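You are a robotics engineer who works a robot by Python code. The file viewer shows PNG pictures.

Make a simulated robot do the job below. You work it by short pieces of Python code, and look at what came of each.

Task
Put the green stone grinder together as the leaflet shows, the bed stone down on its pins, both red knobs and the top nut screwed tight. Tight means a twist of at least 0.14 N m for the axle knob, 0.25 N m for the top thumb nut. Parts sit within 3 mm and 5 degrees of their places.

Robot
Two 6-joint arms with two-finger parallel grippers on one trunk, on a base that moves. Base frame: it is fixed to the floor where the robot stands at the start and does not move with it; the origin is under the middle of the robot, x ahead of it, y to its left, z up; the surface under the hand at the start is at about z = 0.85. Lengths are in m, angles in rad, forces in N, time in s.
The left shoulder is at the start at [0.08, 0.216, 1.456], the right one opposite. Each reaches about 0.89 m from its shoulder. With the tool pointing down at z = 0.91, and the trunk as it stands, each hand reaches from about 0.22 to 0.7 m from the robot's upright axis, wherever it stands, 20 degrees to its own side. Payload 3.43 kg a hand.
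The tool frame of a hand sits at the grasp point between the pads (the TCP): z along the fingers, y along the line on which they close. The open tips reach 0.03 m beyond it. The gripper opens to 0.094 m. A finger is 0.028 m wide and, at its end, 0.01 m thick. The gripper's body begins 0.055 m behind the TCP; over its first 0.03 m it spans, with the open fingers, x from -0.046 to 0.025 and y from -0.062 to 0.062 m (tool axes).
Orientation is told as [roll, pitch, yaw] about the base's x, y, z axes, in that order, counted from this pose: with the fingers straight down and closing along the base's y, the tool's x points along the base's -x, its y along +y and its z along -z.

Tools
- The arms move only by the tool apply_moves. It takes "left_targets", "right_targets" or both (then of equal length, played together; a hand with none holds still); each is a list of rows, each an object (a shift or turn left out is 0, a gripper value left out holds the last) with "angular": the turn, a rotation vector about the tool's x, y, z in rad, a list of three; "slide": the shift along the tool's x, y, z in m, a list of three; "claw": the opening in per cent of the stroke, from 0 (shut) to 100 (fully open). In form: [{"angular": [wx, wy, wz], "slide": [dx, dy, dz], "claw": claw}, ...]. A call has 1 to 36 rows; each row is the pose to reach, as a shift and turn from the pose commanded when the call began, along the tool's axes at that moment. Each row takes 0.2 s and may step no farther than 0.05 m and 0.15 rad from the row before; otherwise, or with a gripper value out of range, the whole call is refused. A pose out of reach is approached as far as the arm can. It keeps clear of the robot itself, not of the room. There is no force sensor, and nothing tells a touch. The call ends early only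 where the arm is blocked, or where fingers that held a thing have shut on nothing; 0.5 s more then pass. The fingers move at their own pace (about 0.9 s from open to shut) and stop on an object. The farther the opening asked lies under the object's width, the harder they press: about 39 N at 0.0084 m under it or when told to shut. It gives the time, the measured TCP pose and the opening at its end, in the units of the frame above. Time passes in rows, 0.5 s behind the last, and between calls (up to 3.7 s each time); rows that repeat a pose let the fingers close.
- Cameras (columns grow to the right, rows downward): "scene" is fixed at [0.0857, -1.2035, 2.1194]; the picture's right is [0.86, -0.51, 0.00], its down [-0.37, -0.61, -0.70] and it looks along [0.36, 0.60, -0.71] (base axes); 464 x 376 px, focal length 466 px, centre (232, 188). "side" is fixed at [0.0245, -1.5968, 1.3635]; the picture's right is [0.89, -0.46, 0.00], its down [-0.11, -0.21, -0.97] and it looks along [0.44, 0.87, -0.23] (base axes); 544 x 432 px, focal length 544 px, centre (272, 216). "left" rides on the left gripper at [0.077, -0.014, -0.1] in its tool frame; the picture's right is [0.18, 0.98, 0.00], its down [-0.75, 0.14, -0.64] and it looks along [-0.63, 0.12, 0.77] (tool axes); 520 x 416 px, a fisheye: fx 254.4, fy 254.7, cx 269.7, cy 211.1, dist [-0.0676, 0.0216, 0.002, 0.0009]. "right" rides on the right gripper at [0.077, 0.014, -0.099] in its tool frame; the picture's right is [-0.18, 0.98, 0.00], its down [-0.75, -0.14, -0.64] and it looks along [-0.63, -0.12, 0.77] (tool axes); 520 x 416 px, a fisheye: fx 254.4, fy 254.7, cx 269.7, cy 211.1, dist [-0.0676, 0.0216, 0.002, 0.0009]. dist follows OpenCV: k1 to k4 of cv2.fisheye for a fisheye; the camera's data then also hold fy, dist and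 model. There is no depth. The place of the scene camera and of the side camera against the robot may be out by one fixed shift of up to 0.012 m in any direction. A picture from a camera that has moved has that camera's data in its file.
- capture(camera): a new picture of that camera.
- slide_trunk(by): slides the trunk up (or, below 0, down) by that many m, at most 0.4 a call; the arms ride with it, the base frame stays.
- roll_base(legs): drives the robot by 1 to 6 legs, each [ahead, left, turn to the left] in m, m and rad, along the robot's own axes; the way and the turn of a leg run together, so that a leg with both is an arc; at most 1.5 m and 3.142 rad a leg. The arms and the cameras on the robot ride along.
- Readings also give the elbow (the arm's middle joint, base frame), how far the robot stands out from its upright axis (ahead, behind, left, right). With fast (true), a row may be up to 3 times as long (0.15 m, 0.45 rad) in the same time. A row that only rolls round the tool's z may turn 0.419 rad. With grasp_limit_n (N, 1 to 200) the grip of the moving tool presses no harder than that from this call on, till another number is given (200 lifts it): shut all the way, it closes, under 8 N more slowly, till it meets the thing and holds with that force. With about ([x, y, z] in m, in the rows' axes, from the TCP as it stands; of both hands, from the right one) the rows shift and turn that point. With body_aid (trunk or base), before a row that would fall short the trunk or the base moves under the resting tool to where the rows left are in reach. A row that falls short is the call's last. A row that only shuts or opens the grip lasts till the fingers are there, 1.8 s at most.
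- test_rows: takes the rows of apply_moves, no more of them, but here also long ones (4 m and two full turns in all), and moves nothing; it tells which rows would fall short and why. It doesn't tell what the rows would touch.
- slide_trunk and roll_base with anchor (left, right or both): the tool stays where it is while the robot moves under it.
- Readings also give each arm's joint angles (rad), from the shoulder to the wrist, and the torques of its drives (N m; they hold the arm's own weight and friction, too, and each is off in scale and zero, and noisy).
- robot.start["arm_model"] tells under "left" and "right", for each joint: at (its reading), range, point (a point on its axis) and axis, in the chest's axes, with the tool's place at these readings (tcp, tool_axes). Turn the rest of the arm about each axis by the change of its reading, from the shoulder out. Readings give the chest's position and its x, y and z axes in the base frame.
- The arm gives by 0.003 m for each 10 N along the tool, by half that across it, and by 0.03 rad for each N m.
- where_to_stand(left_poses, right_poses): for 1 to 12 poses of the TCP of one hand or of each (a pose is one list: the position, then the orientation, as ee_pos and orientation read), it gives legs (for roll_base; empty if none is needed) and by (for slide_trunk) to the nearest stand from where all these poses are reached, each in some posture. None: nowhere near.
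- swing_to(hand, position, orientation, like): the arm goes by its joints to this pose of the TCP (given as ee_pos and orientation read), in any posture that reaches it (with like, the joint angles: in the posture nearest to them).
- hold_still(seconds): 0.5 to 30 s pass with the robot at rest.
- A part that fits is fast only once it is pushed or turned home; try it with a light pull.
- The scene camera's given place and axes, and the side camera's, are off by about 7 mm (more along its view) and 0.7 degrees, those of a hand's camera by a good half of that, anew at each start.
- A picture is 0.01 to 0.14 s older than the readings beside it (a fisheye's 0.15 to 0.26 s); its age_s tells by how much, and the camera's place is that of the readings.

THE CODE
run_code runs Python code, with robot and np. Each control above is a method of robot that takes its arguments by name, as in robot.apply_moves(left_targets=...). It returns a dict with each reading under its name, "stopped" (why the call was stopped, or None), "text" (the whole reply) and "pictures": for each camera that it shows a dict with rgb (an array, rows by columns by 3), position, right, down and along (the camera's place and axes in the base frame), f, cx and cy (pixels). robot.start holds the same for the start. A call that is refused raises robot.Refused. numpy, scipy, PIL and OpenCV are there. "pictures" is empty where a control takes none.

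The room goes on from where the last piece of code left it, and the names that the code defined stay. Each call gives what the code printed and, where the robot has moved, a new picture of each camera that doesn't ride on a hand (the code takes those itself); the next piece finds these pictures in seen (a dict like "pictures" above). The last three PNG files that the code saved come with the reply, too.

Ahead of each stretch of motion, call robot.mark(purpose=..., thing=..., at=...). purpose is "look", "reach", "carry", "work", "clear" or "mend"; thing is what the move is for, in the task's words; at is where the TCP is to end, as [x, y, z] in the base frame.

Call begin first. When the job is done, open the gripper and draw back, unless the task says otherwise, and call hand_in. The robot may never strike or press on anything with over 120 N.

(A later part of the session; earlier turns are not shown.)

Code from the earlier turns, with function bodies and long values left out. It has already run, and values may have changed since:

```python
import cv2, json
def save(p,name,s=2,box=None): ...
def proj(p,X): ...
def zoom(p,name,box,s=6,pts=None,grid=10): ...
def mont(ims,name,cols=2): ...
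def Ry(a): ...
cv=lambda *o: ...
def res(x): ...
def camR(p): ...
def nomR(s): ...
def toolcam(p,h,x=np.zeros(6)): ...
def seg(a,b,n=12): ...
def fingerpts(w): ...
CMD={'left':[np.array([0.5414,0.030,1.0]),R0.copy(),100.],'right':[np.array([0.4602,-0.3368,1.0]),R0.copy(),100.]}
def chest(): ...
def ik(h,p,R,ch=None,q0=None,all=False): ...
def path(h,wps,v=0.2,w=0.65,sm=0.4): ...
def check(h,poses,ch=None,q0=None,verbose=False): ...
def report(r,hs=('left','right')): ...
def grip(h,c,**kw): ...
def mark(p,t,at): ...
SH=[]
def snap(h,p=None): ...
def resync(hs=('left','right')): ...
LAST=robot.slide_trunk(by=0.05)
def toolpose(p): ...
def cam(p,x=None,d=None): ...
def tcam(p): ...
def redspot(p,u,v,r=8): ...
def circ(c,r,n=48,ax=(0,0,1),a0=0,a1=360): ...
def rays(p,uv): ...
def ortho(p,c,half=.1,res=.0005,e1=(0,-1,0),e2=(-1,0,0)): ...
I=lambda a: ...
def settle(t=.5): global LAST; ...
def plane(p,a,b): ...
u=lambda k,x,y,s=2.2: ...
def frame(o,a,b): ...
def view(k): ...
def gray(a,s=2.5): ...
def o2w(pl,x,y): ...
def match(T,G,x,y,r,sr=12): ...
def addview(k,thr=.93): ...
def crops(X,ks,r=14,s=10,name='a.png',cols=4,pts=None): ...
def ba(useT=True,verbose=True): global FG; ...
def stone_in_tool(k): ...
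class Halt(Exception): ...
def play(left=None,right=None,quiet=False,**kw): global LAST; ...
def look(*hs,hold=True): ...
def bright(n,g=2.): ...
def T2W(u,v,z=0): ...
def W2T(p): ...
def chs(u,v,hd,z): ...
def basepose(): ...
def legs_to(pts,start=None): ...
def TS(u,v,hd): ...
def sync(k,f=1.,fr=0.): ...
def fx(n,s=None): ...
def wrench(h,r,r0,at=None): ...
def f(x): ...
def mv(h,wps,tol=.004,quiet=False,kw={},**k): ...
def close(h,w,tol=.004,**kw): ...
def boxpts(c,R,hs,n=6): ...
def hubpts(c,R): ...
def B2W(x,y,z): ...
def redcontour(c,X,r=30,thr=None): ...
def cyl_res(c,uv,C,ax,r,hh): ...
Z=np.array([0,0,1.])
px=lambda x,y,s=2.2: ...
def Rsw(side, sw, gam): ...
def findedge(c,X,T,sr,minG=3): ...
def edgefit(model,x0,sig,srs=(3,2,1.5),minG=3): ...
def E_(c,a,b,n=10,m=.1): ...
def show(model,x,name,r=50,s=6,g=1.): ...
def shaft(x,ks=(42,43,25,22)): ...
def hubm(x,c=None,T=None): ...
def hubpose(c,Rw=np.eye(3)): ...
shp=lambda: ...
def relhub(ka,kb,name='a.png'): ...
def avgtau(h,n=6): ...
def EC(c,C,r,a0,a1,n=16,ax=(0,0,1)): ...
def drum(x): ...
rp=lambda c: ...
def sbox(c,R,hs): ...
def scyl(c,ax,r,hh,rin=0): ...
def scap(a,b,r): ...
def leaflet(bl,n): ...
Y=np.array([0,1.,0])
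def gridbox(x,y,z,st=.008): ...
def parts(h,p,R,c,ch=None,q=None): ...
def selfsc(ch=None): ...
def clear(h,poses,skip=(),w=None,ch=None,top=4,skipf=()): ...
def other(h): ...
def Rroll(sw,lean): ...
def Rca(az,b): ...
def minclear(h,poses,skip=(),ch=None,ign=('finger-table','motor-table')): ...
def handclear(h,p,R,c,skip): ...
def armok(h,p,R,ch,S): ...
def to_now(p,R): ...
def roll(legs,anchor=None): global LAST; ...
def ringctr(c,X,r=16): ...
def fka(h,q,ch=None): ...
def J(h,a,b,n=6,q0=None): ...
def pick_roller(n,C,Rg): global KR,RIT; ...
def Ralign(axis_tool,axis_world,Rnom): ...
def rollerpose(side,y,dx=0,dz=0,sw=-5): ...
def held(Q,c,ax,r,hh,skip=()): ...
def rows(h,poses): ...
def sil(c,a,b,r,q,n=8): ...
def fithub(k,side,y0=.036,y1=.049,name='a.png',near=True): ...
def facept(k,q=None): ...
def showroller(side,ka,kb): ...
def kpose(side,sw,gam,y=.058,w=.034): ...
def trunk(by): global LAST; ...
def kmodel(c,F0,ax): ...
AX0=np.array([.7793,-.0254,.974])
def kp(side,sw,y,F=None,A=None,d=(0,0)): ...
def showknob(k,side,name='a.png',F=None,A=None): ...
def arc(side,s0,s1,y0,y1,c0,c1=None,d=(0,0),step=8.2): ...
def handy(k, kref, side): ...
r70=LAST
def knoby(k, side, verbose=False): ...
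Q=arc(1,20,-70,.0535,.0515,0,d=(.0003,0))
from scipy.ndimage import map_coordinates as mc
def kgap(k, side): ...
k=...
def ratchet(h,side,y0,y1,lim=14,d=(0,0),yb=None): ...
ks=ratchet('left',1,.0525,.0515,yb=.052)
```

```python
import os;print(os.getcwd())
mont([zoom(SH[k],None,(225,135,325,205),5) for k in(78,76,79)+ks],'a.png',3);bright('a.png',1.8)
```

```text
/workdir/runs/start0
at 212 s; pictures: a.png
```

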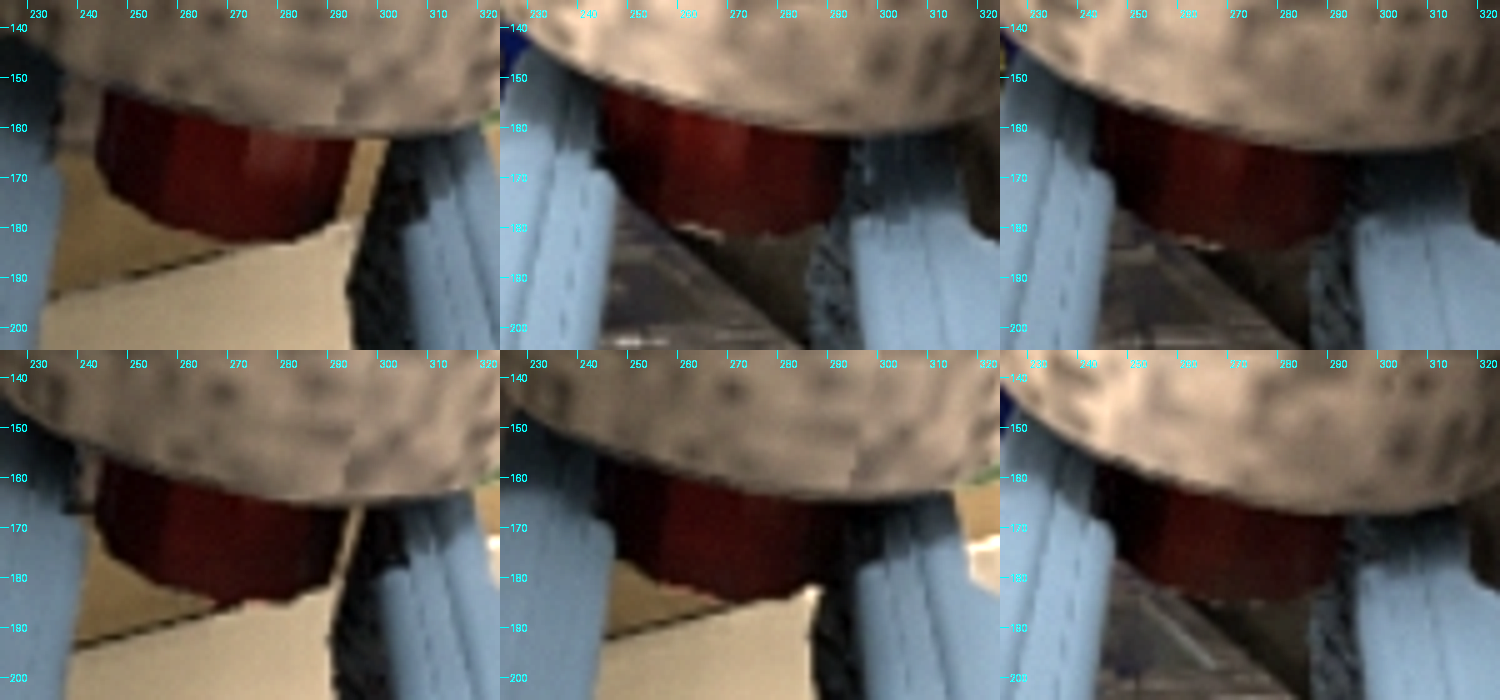

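```python
def back(h,side,y0,y1,d=(0,0)):
    s0,s1=(20,-70) if side==1 else(-70,20)
    return [(*kp(side,s1,y0,d=d),35)]+arc(side,s1,s0,y0,y1,35,d=d)
def cycle(h,side,y0,y1,y2,lim=14,d=(0,0)):
    s0,s1=(20,-70) if side==1 else(-70,20)
    Q=[(CMD[h][0],CMD[h][1],0)]+arc(side,s0,s1,y0,y1,0,d=d)+back(h,side,y1,y2,d)
    mark('work','red knob',Q[-1][0]);r=play(**{h:Q},grasp_limit_n=lim,quiet=True)
    k=snap(h)['id'];SH[k]['sw']=s0;print('t',r['clock'],'open',r[h+'_opening'],'gap',np.array(kgap(k,side)));return k
Q=back('left',1,.0515,.052);mark('work','red knob',Q[-1][0]);play(left=Q,quiet=True)
k=snap('left')['id'];SH[k]['sw']=20;print(kgap(k,1));KL=[78,80,k]
KL.append(cycle('left',1,.052,.0515,.0515))
KL.append(cycle('left',1,.0515,.051,.051))
mont([zoom(SH[k],None,(225,135,325,205),5) for k in KL],'b.png',3);bright('b.png',2.2)
```

```text
snap 83 left cam-implied tcp - read [ 0.  -1.2 -0. ] - cmd [-0.2 -0.3 -0. ] [ 0.001  -0.0011 -0.0013]
(np.float64(68.16), np.float64(56.75), np.float64(11.41))
snap 84 left cam-implied tcp - read [-0.6 -1.  -0.3] - cmd [-0.5  0.8 -0.4] [ 0.0017  0.0007 -0.0025]
t 222.0 open 0.0323 gap [68.46 57.91 10.55]
snap 85 left cam-implied tcp - read [ 0.5 -0.5  0.4] - cmd [0.6 0.5 0.6] [ 0.0024 -0.0013 -0.0023]
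t 228.8 open 0.0323 gap [67.92 57.85 10.07]
at 229 s; pictures: scene, side, b.png
```

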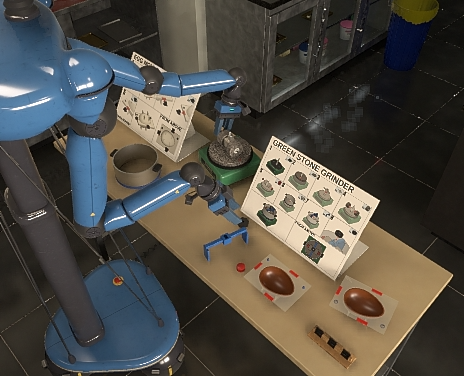

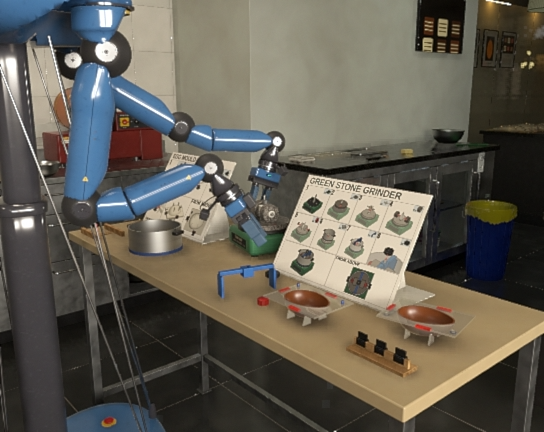

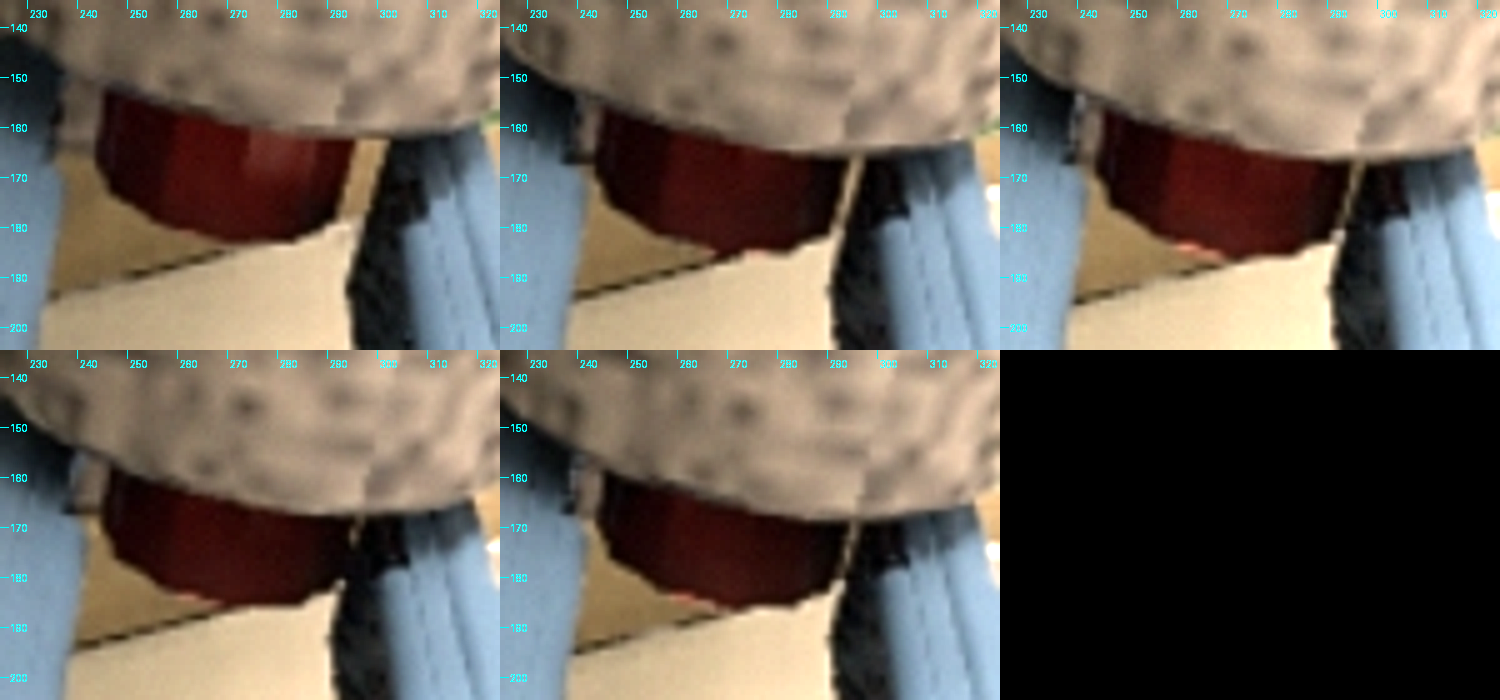

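```python
def shifts(k0,ks,boxes):
    g=lambda j:cv2.resize(cv2.cvtColor(SH[j]['rgb'].astype(np.uint8),cv2.COLOR_RGB2GRAY),None,fx=4,fy=4,interpolation=cv2.INTER_CUBIC)
    for nm,box in boxes:
        x0,y0,x1,y1=box;o=[]
        for k in ks:
            m=cv2.matchTemplate(g(k)[4*y0-48:4*y1+48,4*x0-48:4*x1+48],g(k0)[4*y0:4*y1,4*x0:4*x1],cv2.TM_CCOEFF_NORMED);j,i=np.unravel_index(m.argmax(),m.shape);o.append(((i-48)/4,(j-48)/4))
        print(nm,np.array(o).tolist())
k=snap('left')['id'];SH[k]['sw']=20;print(kgap(k,1))
BX=(('shaft',(295,18,345,65)),('hub',(250,14,300,62)),('roller',(240,100,320,150)),('stone',(140,20,210,110)),('base',(115,110,160,165)),('floor',(15,90,90,220)),('drum',(370,135,465,245)),('knobrim',(250,174,288,190)))
shifts(78,[80,83,84,85,k],BX)
for nm,X in(('shaft',AX0+[0,0,.035]),('hub',AX0+[.015,0,.018]),('roller',AX0+Y*.033+Ry(20)@Z*.029),('stone',AX0+[.06,.02,-.03]),('base',AX0+[.09,.09,-.06]),('drum',np.array([.45,.13,.9])),('knobrim',AX0+Y*.068+Ry(20)@Z*.014)):
    print(nm,[np.round(proj(cam(j),X)-proj(cam(78),X),1).tolist() for j in(80,83,84,85,k)])
mont([zoom(SH[j],None,(100,0,400,220),3,grid=20) for j in(78,k)],'a.png',2)
```

```text
snap 86 left cam-implied tcp - read [ 0.5 -0.5  0.4] - cmd [0.6 0.5 0.6] [ 0.0024 -0.0013 -0.0023]
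(np.float64(67.99), np.float64(57.85), np.float64(10.14))
shaft [[-1.75, 4.5], [0.25, 4.0], [0.75, 6.0], [-0.25, 7.25], [-0.25, 7.25]]
hub [[-1.0, 4.25], [0.75, 3.75], [0.5, 5.75], [0.25, 7.25], [0.25, 7.25]]
roller [[0.5, 4.25], [4.25, 5.0], [4.75, 6.75], [4.0, 7.75], [4.0, 7.75]]
stone [[0.25, 3.5], [0.75, 3.0], [1.25, 3.25], [1.25, 4.25], [1.25, 4.25]]
base [[0.5, 2.25], [1.0, 2.25], [1.25, 2.0], [0.75, 2.5], [0.75, 2.5]]
floor [[0.25, 0.5], [1.5, 0.25], [0.75, -0.5], [0.25, -0.25], [0.25, -0.25]]
drum [[-0.25, 0.5], [1.25, 1.5], [0.25, 1.25], [-0.75, 2.25], [-0.75, 2.25]]
knobrim [[-1.0, 1.75], [0.0, 2.5], [0.25, 2.25], [-0.5, 2.75], [-0.5, 2.75]]
shaft [[-3.4, 5.6], [-3.1, 4.1], [-1.8, 3.5], [-1.7, 6.3], [-1.7, 6.3]]
hub [[-2.3, 5.6], [-2.6, 4.3], [-1.5, 3.3], [-0.8, 5.8], [-0.8, 5.8]]
roller [[-2.3, 4.7], [-2.4, 3.9], [-1.6, 3.2], [-1.3, 5.1], [-1.3, 5.1]]
stone [[0.2, 4.3], [-0.9, 3.7], [-0.9, 2.6], [0.5, 3.7], [0.5, 3.7]]
base [[1.2, 2.3], [0.0, 2.6], [-0.5, 1.8], [0.6, 1.9], [0.6, 1.9]]
drum [[-0.5, 0.8], [-0.7, 0.7], [-1.2, 0.3], [-1.5, 1.4], [-1.5, 1.4]]
knobrim [[-1.4, 2.9], [-1.6, 2.8], [-1.3, 2.2], [-1.1, 3.2], [-1.1, 3.2]]
at 229 s; pictures: a.png
```

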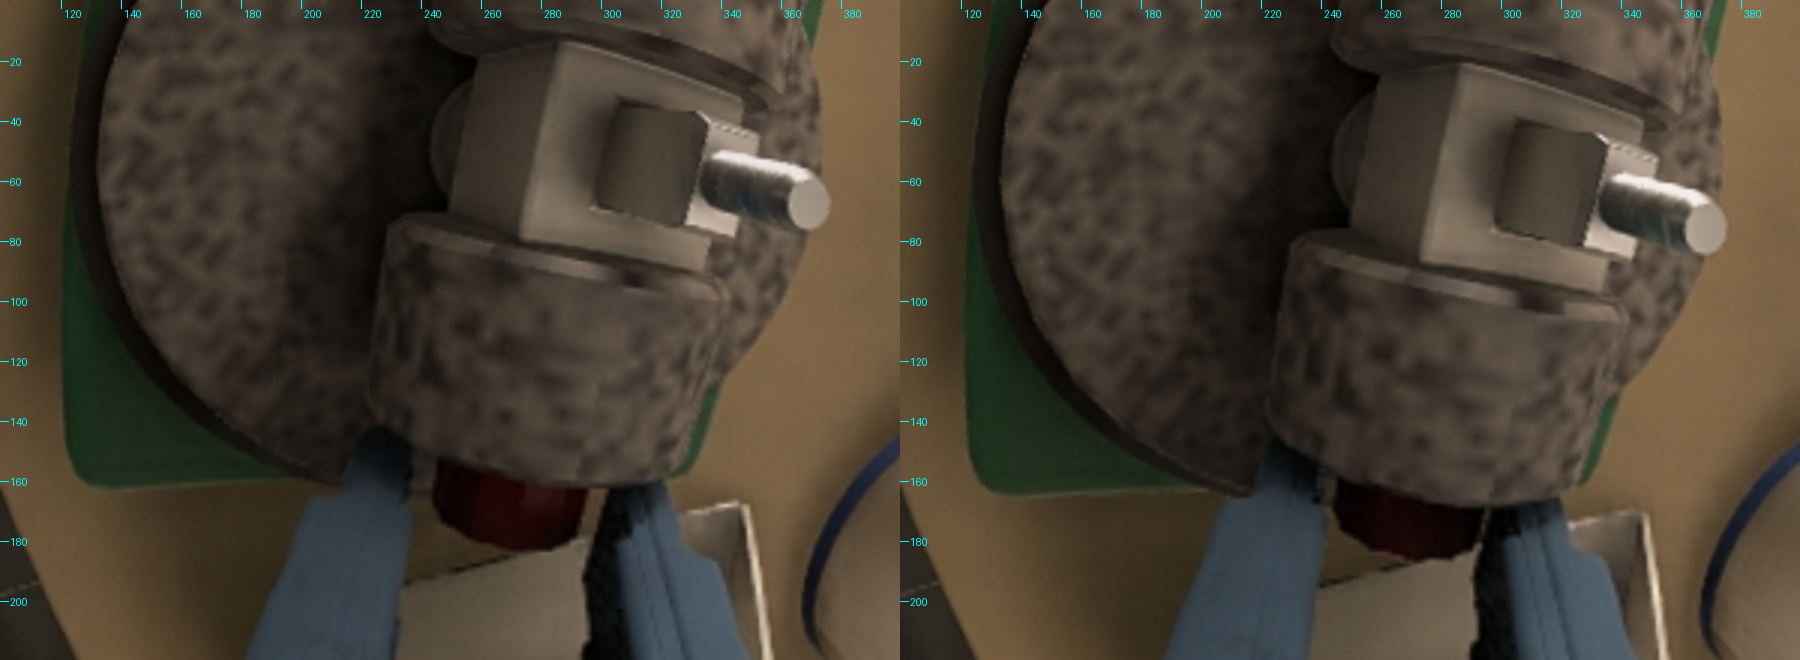

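```python
def kshow(ks,name='b.png'):
    ims=[]
    for k in ks:
        a=SH[k]['rgb'].astype(float);a=np.clip((a/255)**.7*255*2.0,0,255)
        ims.append(zoom(a,None,(230,145,310,195),5))
    mont(ims,name,min(4,len(ims)))
for i in range(2): KL.append(cycle('left',1,.051,.0507,.051))
kshow(KL[-3:])
```

```text
snap 87 left cam-implied tcp - read [-0.1 -0.8  1.2] - cmd [ 0.5  0.3 -1.9] [-0.0002  0.0032 -0.0014]
t 235.4 open 0.0323 gap [66.51 57.35  9.16]
snap 88 left cam-implied tcp - read [-1.8 -0.1 -1.1] - cmd [-1.1  0.7 -1.4] [-0.0012 -0.0012  0.0001]
t 242.0 open 0.0323 gap [66.58 57.14  9.44]
at 242 s; pictures: scene, side, b.png
```

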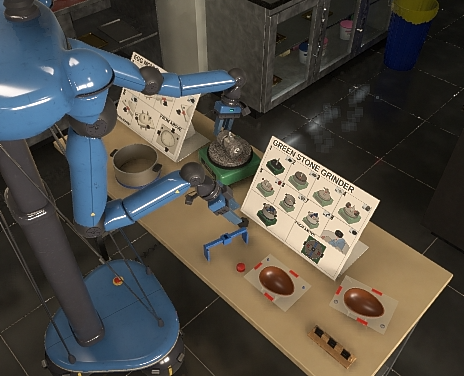

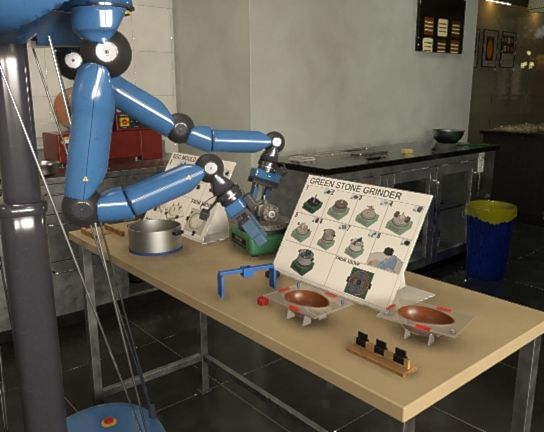

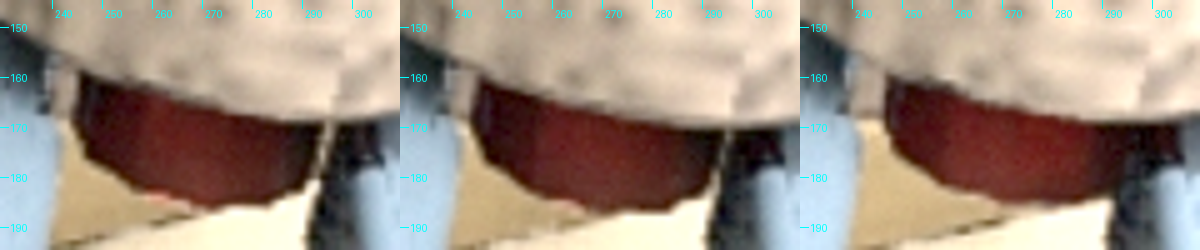

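```python
for i in range(2): KL.append(cycle('left',1,.051,.0505,.0507,d=(-.0002,.0003)))
kshow(KL[-3:])
```

```text
snap 89 left cam-implied tcp - read [-1.4  0.9  1.2] - cmd [-1.5  0.2 -0.6] [ 0.0011 -0.0001  0.002 ]
t 249.2 open 0.0326 gap [65.66 56.9   8.76]
snap 90 left cam-implied tcp - read [ 0.4  0.5 -1.6] - cmd [ 0.3 -0.1 -1.6] [ 0.0016 -0.0004 -0.002 ]
t 255.9 open 0.0327 gap [64.3 55.6  8.7]
at 256 s; pictures: scene, side, b.png
```

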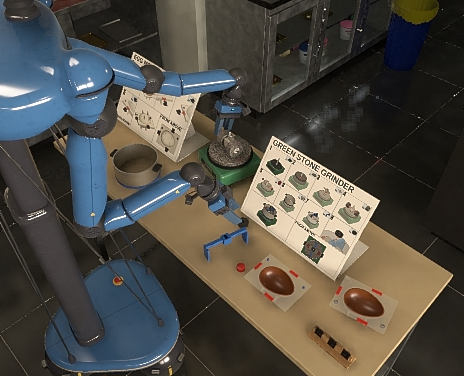

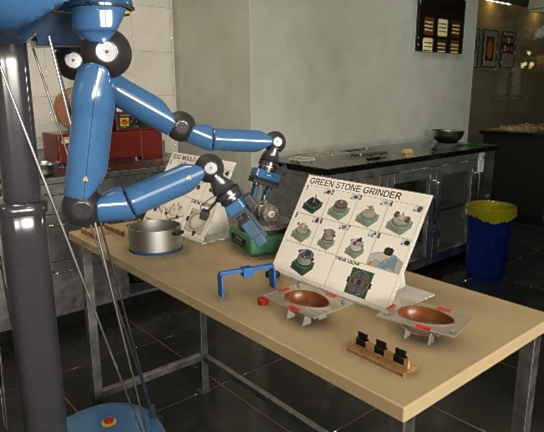

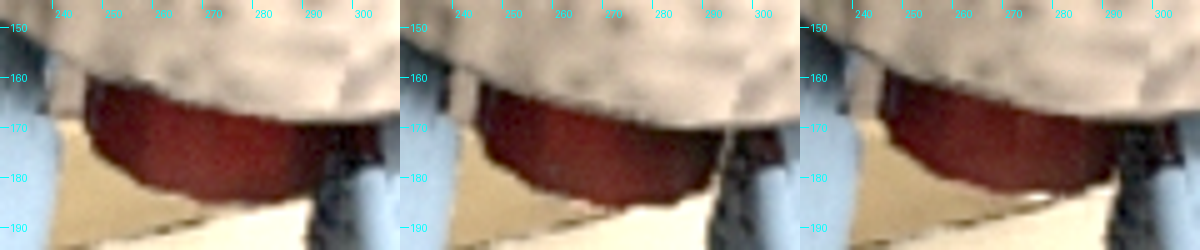

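```python
def cycle2(h,side,y0,y1,y2,lim=14,d=(0,0)):
    s0,s1=(20,-70) if side==1 else(-70,20)
    Q=[(CMD[h][0],CMD[h][1],0)]+arc(side,s0,s1,y0,y1,0,d=d)
    mark('work','red knob',Q[-1][0]);r=play(**{h:Q},grasp_limit_n=lim)
    ke=snap(h)['id'];SH[ke]['sw']=s1;SH[ke]['r']=r
    r=play(**{h:back(h,side,y1,y2,d)},quiet=True)
    k=snap(h)['id'];SH[k]['sw']=s0;print('t',r['clock'],'open',r[h+'_opening'],'gap',np.array(kgap(k,side)));return k
KL.append(cycle2('left',1,.0507,.0503,.0505,d=(-.0002,.0003)))
kshow(KL[-3:]+[KL[-1]-1])
```

```text
left pos [0.7588 0.0453 0.982 ] err mm [ 1.5  1.5 -0.4] rot err [-0.004 -0.003  0.002] open 0.0276 
   q [-0.401, -0.047, 0.0, 1.637, -0.651, -0.461, 2.295] tau [0.77, 8.76, -0.85, 9.82, -0.58, 0.55, -0.28]
t 259.6 chest [0.179, -0.039, 1.4457] base [0.1775, -0.0381, 0.037]
snap 91 left cam-implied tcp - read [-0.3 -0.1  0.1] - cmd [ 1.2  1.4 -0.3] [ 0.0012 -0.0006 -0.0004]
snap 92 left cam-implied tcp - read [-0.2  0.4  0.3] - cmd [ 0.8  0.6 -0.1] [ 0.0002 -0.0007 -0.0003]
t 262.9 open 0.0326 gap [65.32 57.35  7.98]
at 263 s; pictures: scene, side, b.png
```

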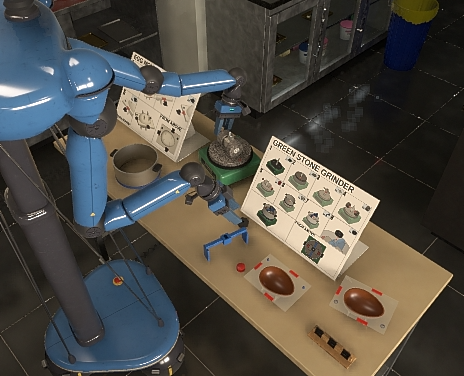

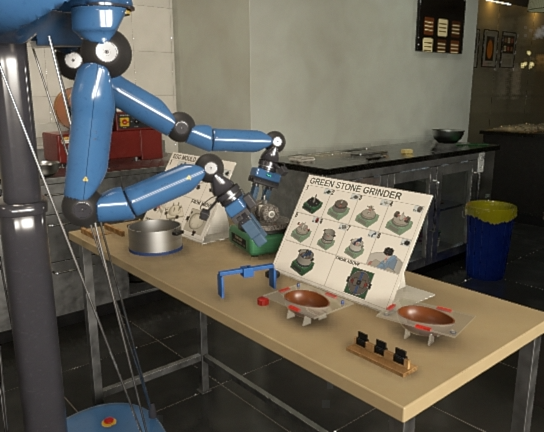

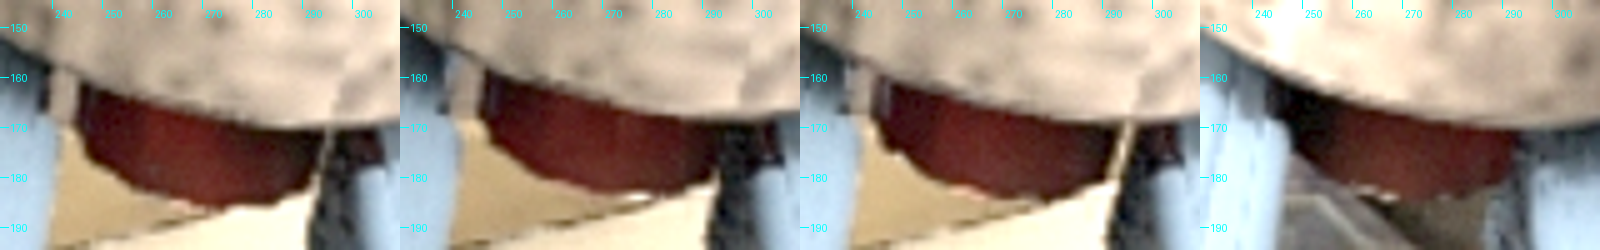

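```python
KL.append(cycle2('left',1,.0505,.0502,.0503,d=(0,.0003)))
kshow(KL[-2:]+[KL[-2]-1,KL[-1]-1])
```

```text
left pos [0.7586 0.0433 0.9812] err mm [ 1.1 -0.4 -1.2] rot err [-0.002 -0.003  0.007] open 0.0276 
   q [-0.408, -0.045, 0.0, 1.637, -0.667, -0.473, 2.313] tau [-1.18, 9.21, -0.88, 9.51, -0.53, 0.78, -0.21]
t 266.7 chest [0.1776, -0.0388, 1.4457] base [0.1775, -0.038, 0.037]
snap 93 left cam-implied tcp - read [-0.5  0.7  0.1] - cmd [ 0.6  0.3 -1.1] [0.0019 0.0009 0.0021]
snap 94 left cam-implied tcp - read [-0.1 -0.5 -0.9] - cmd [ 0.1 -0.4 -0.3] [0.0033 0.0013 0.0006]
t 270.2 open 0.0327 gap [66.4  58.04  8.36]
at 270 s; pictures: scene, side, b.png
```

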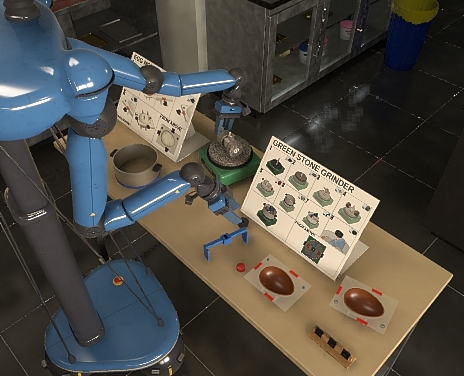

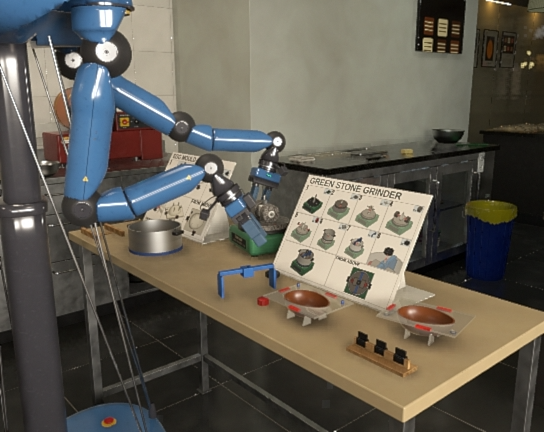

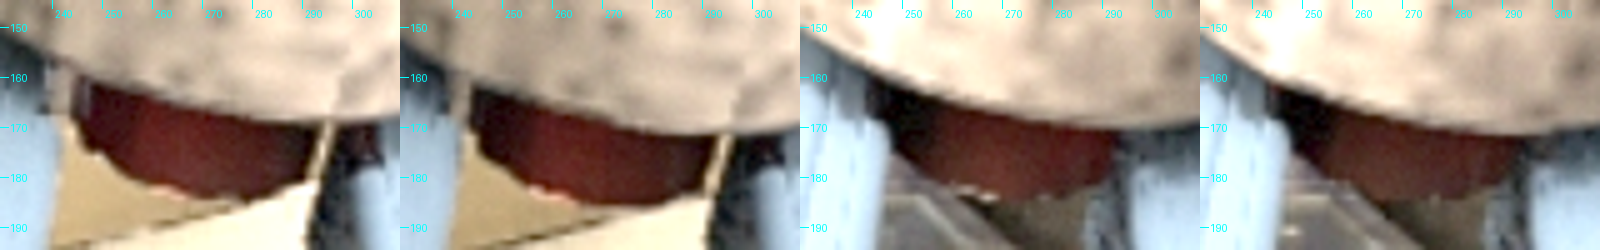

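```python
def kg2(k,cols=range(275,286),r0=150,r1=196):
    g=cv2.cvtColor(SH[k]['rgb'].astype(np.uint8),cv2.COLOR_RGB2GRAY).astype(float);o=[]
    for u in cols:
        v=g[r0:r1,u];d=np.diff(v);i=d[:28].argmin();j=d[24:].argmax()+24
        f=lambda d,i:(np.clip(d[i-1:i+2],0,None)*np.arange(i-1,i+2)).sum()/np.clip(d[i-1:i+2],0,None).sum()
        o.append((f(-d,i)+r0+.5,f(d,j)+r0+.5))
    o=np.mean(o,0);return np.round([o[0],o[1],o[1]-o[0]],2)
for k in KL:
    a=kg2(k);print(k,a,'knob rim less hand shift',round(a[1]-.8*(a[0]-160),2))
```

```text
78 [159.84 183.1   23.26] knob rim less hand shift 183.23
80 [164.58 184.81  20.23] knob rim less hand shift 181.15
83 [165.29 185.76  20.47] knob rim less hand shift 181.53
84 [166.5  185.85  19.35] knob rim less hand shift 180.65
85 [167.53 185.77  18.24] knob rim less hand shift 179.75
87 [168.63 187.02  18.39] knob rim less hand shift 180.12
88 [167.36 186.25  18.89] knob rim less hand shift 180.36
89 [169.19 185.92  16.72] knob rim less hand shift 178.57
90 [166.96 184.35  17.39] knob rim less hand shift 178.78
92 [168.02 185.49  17.47] knob rim less hand shift 179.07
94 [170.63 186.07  15.44] knob rim less hand shift 177.57
at 270 s; pictures: none, as the robot has not moved
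```

```python
KL.append(cycle2('left',1,.0503,.0501,.0503,d=(0,.0003)))
kshow(KL[-2:]+[KL[-2]-1,KL[-1]-1]);print(kg2(KL[-1]))
```

```text
left pos [0.7584 0.0425 0.9836] err mm [ 0.9 -1.1  1.2] rot err [-0.003 -0.001  0.005] open 0.0273 
   q [-0.408, -0.047, 0.0, 1.642, -0.654, -0.473, 2.3] tau [2.17, 10.01, -0.74, 11.39, -0.89, 0.54, -0.22]
t 273.8 chest [0.1779, -0.039, 1.4457] base [0.1775, -0.0381, 0.037]
snap 95 left cam-implied tcp - read [-0.3 -0.2 -0.3] - cmd [ 0.6 -1.3  0.9] [ 0.0019 -0.0003  0.0012]
snap 96 left cam-implied tcp - read [ 0.4 -0.8 -1.6] - cmd [ 0.1  0.1 -1.7] [-0.0012  0.0013 -0.0001]
t 277.0 open 0.0326 gap [66.12 58.48  7.64]
[170.97 186.53  15.56]
at 277 s; pictures: scene, side, b.png
```

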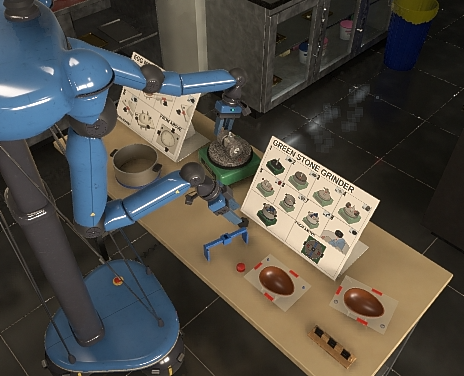

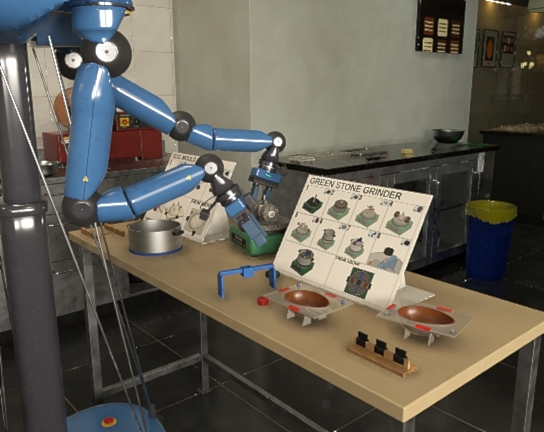

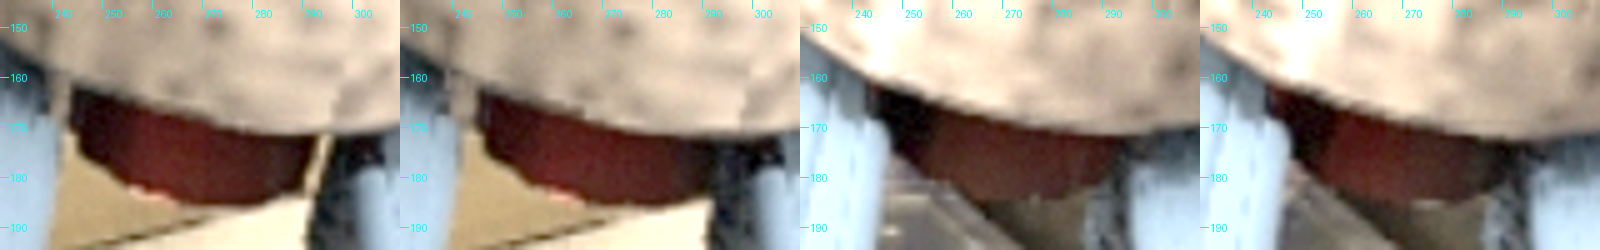

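```python
d=(0,.0003)
Q=[(CMD['left'][0],CMD['left'][1],0)]+arc(1,20,-25,.0503,.0502,0,d=d)
mark('work','red knob',Q[-1][0]);r=play(left=Q,grasp_limit_n=14)
ke=snap('left')['id'];SH[ke]['sw']=-25
def avg(h,n=6): return np.mean([robot.capture(camera=h)['pictures'][h]['rgb'].astype(float) for i in range(n)],0)
SH[ke]['rgb']=avg('left').astype(np.uint8)
kshow([81,95,ke]);save(SH[ke],'a.png',2)
```

```text
left pos [0.7694 0.0449 0.995 ] err mm [-0.2  1.2 -0.4] rot err [-0.     0.006  0.006] open 0.0273 
   q [-0.311, 0.291, 0.0, 1.623, -0.047, -1.482, 1.826] tau [0.39, 16.44, -0.54, 10.35, -0.47, 0.46, -0.23]
t 279.6 chest [0.1775, -0.0387, 1.4457] base [0.1775, -0.0381, 0.037]
snap 97 left cam-implied tcp - read [ 0.1 -0.1  0.1] - cmd [-0.2  1.1 -0.3] [-0.0001  0.0002 -0.0016]
at 280 s; pictures: scene, side, b.png, a.png
```

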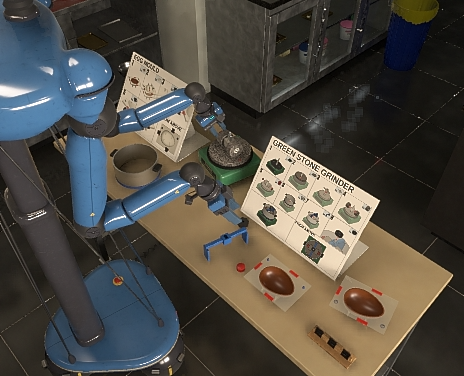

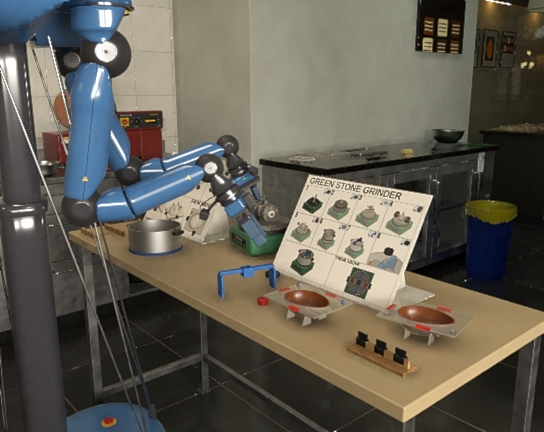

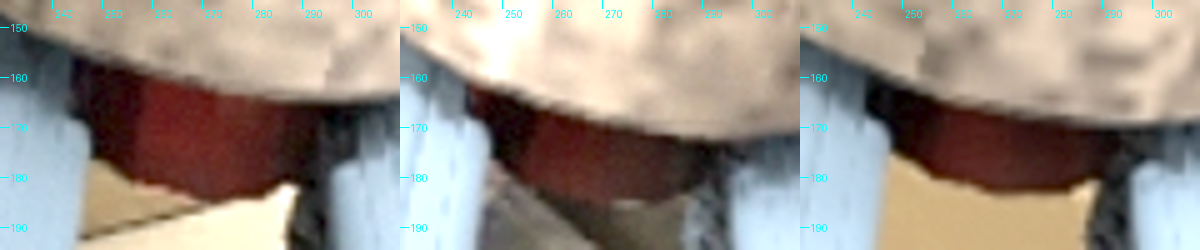

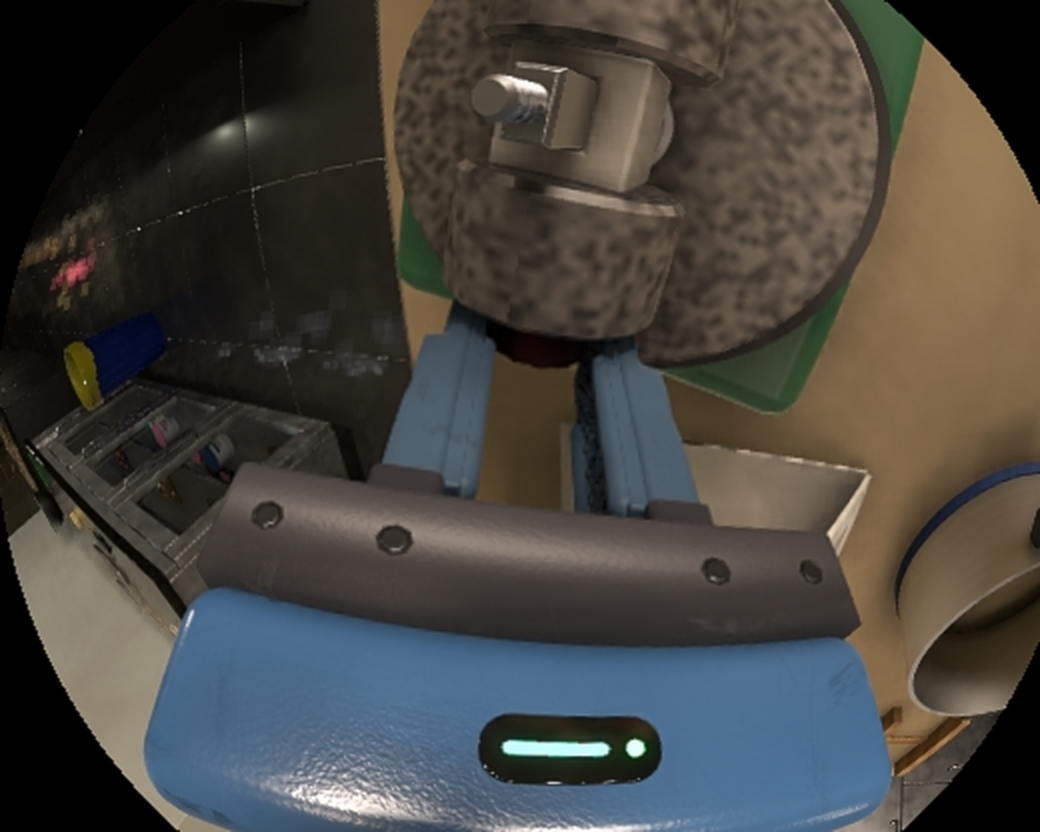

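```python
Q=arc(1,-25,-70,.0502,.0500,0,d=d);mark('work','red knob',Q[-1][0]);r=play(left=Q)
ke=snap('left')['id'];SH[ke]['sw']=-70
r=play(left=back('left',1,.05,.05,d),quiet=True)
k=snap('left')['id'];SH[k]['sw']=20;KL.append(k);print(np.array(kgap(k,1)),kg2(k))
kshow(KL[-2:]+[KL[-2]-1,KL[-1]-1])
```

```text
left pos [0.7597 0.0432 0.9824] err mm [ 2.2 -0.3 -0. ] rot err [0.002 0.002 0.01 ] open 0.027 
   q [-0.41, -0.044, 0.0, 1.639, -0.661, -0.482, 2.306] tau [-0.62, 8.87, -0.89, 9.51, -0.57, 0.73, -0.28]
t 281.6 chest [0.1774, -0.0386, 1.4457] base [0.1775, -0.038, 0.037]
snap 98 left cam-implied tcp - read [-1.2  0.9 -0.2] - cmd [ 1.   0.6 -0.2] [-0.0005  0.0007  0.0014]
snap 99 left cam-implied tcp - read [-0.8 -1.1 -0.8] - cmd [ 0.2 -0.4 -0.1] [ 0.0017 -0.0002 -0.0006]
[64.63 56.89  7.74] [168.04 183.93  15.89]
at 285 s; pictures: scene, side, b.png
```

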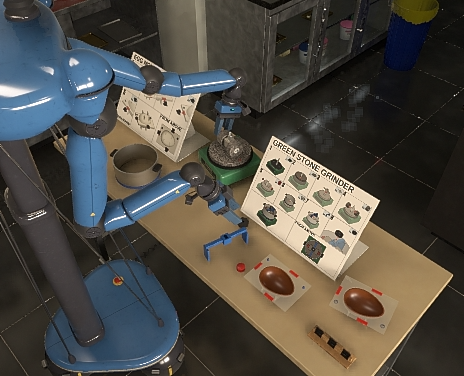

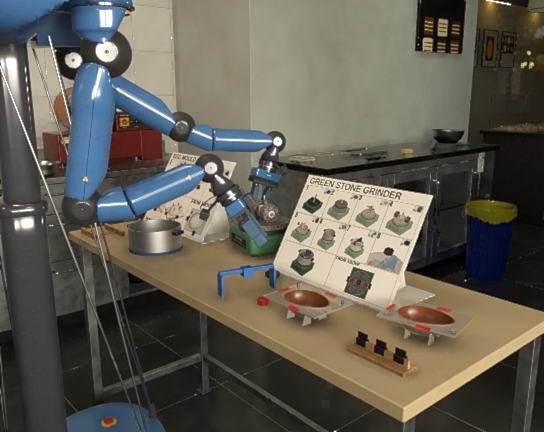

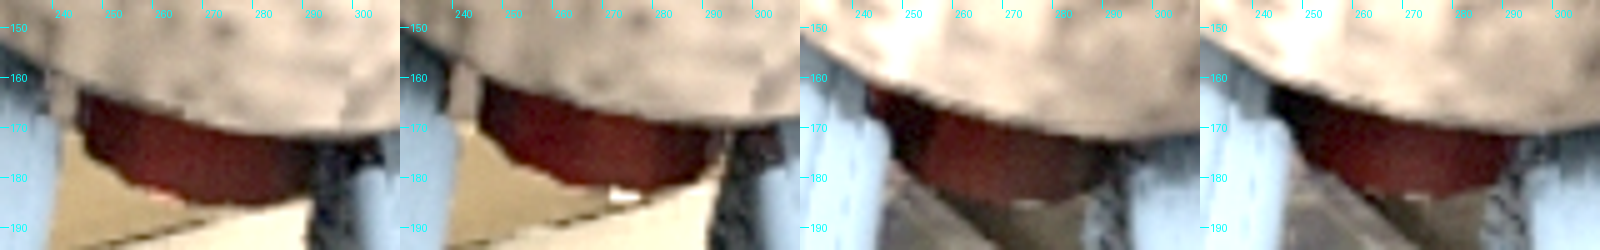

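```python
KL.append(cycle2('left',1,.0500,.0497,.0497,d=(0,.0003)))
kshow(KL[-2:]+[KL[-2]-1,KL[-1]-1]);print(kg2(KL[-1]))
```

```text
left pos [0.7577 0.0443 0.9824] err mm [ 0.2  1.1 -0. ] rot err [-0.001  0.004  0.01 ] open 0.0271 
   q [-0.412, -0.045, 0.0, 1.641, -0.661, -0.483, 2.306] tau [-1.96, 9.73, -0.74, 10.28, -0.24, 1.15, -0.28]
t 288.7 chest [0.178, -0.0383, 1.4458] base [0.1775, -0.038, 0.037]
snap 100 left cam-implied tcp - read [-0.1  0.2  1.1] - cmd [0.1 1.3 1. ] [ 0.0025 -0.0002  0.0013]
snap 101 left cam-implied tcp - read [-0.9  1.8 -0.8] - cmd [-1.6 -0.2 -0.4] [-0.0011  0.0008  0.0019]
t 292.0 open 0.0332 gap [63.91 57.18  6.73]
[172.35 186.56  14.21]
at 292 s; pictures: scene, side, b.png
```

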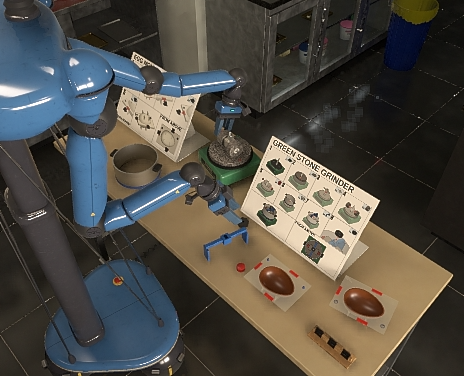

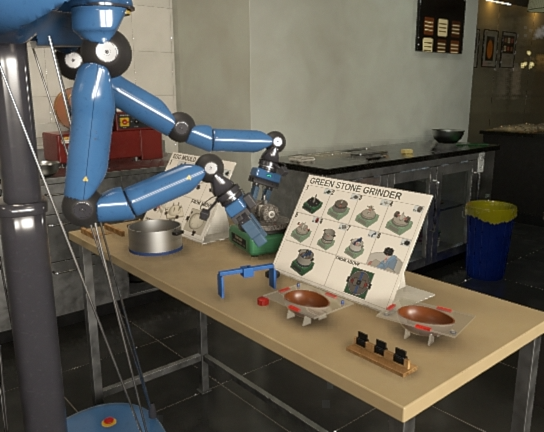

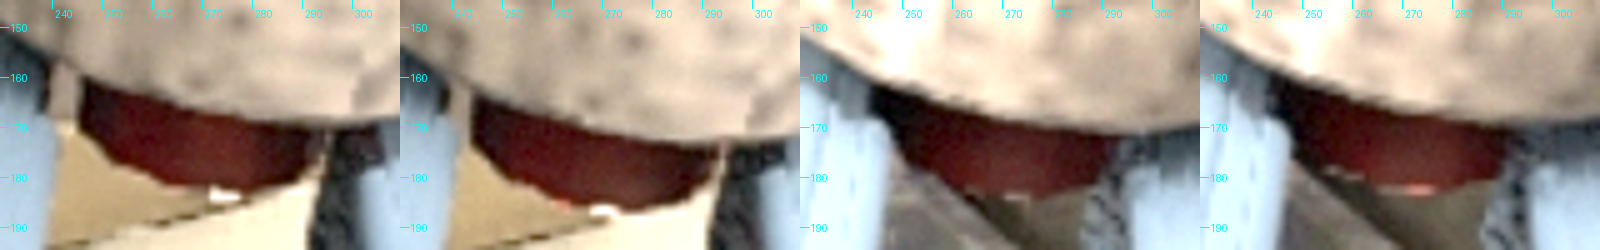

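```python
SH[101]['rgb']=avg('left').astype(np.uint8)
Q=arc(1,20,-25,.0497,.0496,0,d=d)
mark('work','red knob',Q[-1][0]);r=close('left',.0274,grasp_limit_n=14)
kb=snap('left')['id'];SH[kb]['sw']=20;SH[kb]['rgb']=avg('left').astype(np.uint8)
r=play(left=Q)
ke=snap('left')['id'];SH[ke]['sw']=-25;SH[ke]['rgb']=avg('left').astype(np.uint8)
def kshow2(ks,name='b.png',box=(235,152,305,195),g=5.):
    ims=[zoom(np.clip(SH[k]['rgb'].astype(float)*g,0,255),None,box,9) for k in ks];mont(ims,name,2)
kshow2([101,kb,97,ke])
```

```text
left pos [0.7881 0.0431 0.9948] err mm [ 0.7 -0.1 -1.3] rot err [0.    0.005 0.002] open 0.0269 
   q [-0.236, 0.899, 0.0, 0.593, 0.143, -1.822, 1.796] tau [0.41, 24.4, -0.69, 8.57, -0.09, -0.37, -0.23]
t 293.2 chest [0.1785, -0.0381, 1.4452] base [0.1775, -0.0381, 0.037]
snap 102 left cam-implied tcp - read [-0.7 -1.3  1. ] - cmd [-0.1 -1.4 -0.3] [-0.0003 -0.0013  0.0011]
left pos [0.7693 0.0422 0.995 ] err mm [-0.3 -0.9 -0.4] rot err [-0.     0.002  0.008] open 0.0269 
   q [-0.316, 0.29, 0.0, 1.625, -0.051, -1.478, 1.831] tau [0.32, 16.26, -0.77, 9.39, -0.07, 0.48, -0.27]
t 294.9 chest [0.1786, -0.038, 1.4452] base [0.1775, -0.0381, 0.037]
snap 103 left cam-implied tcp - read [-0.7  0.   0.3] - cmd [-1.  -0.9 -0.1] [ 0.0032  0.002  -0.0013]
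at 295 s; pictures: scene, side, b.png
```

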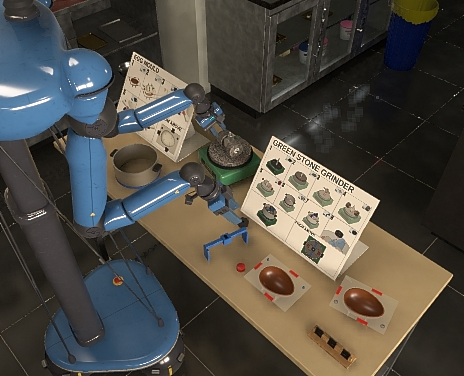

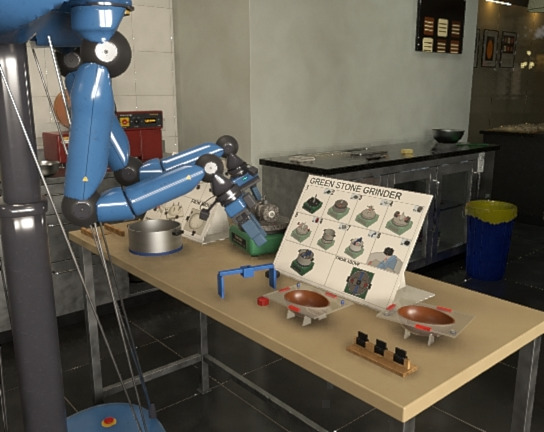

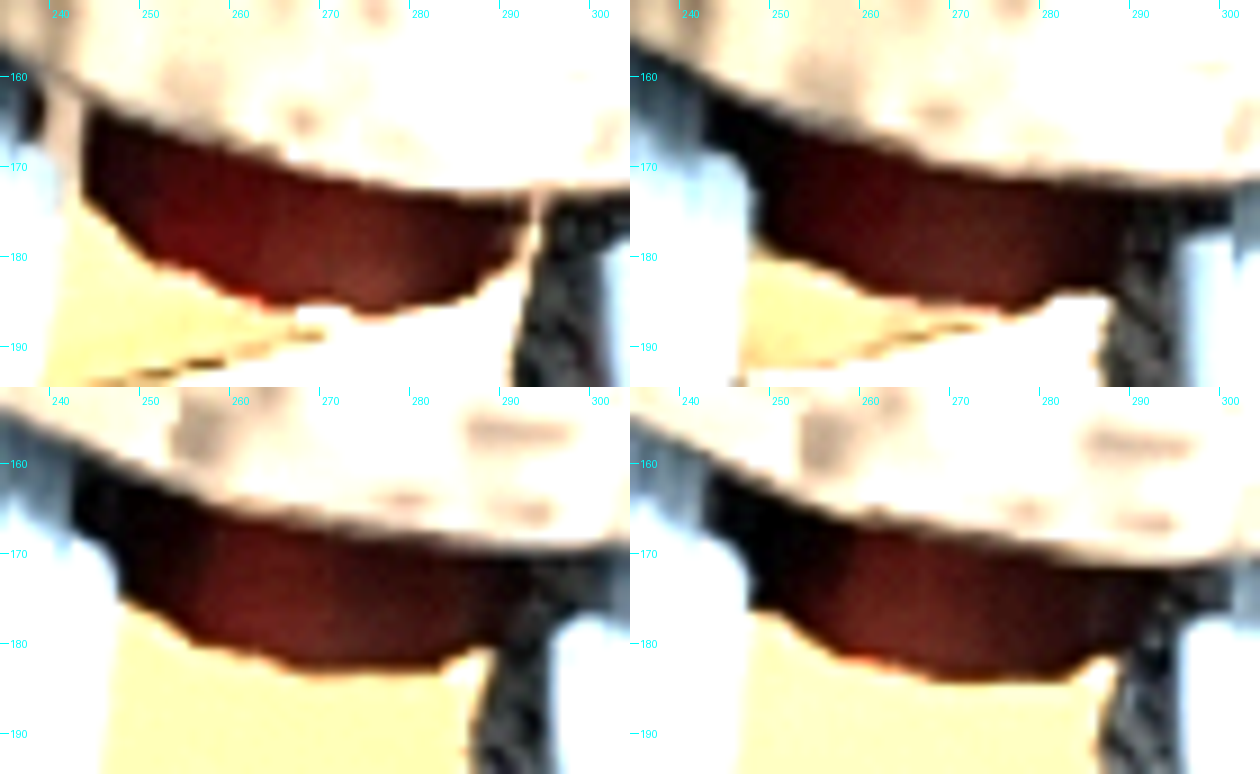

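```python
r25=LAST
Q=[tuple(CMD['left'])]*2+arc(1,-25,-45,.0496,.0496,0,d=d,step=5)
mark('work','red knob',Q[-1][0]);r=play(left=Q,grasp_limit_n=26)
kf=snap('left')['id'];SH[kf]['sw']=-45;SH[kf]['rgb']=avg('left').astype(np.uint8);rT=r
kshow2([ke,kf]);save(SH[kf],'a.png',2)
```

```text
left pos [0.7639 0.0427 0.9904] err mm [ 0.9 -0.4 -0.5] rot err [-0.002  0.009  0.006] open 0.0271 
   q [-0.358, 0.099, 0.0, 1.738, -0.178, -1.077, 1.888] tau [0.05, 13.28, -0.52, 11.15, -0.63, 1.09, -0.18]
t 296.8 chest [0.1788, -0.0385, 1.4452] base [0.1775, -0.0381, 0.037]
snap 104 left cam-implied tcp - read [-1.4 -1.2 -1.2] - cmd [-0.5 -1.6 -1.7] [ 0.0014  0.0004 -0.0006]
at 297 s; pictures: scene, side, b.png, a.png
```

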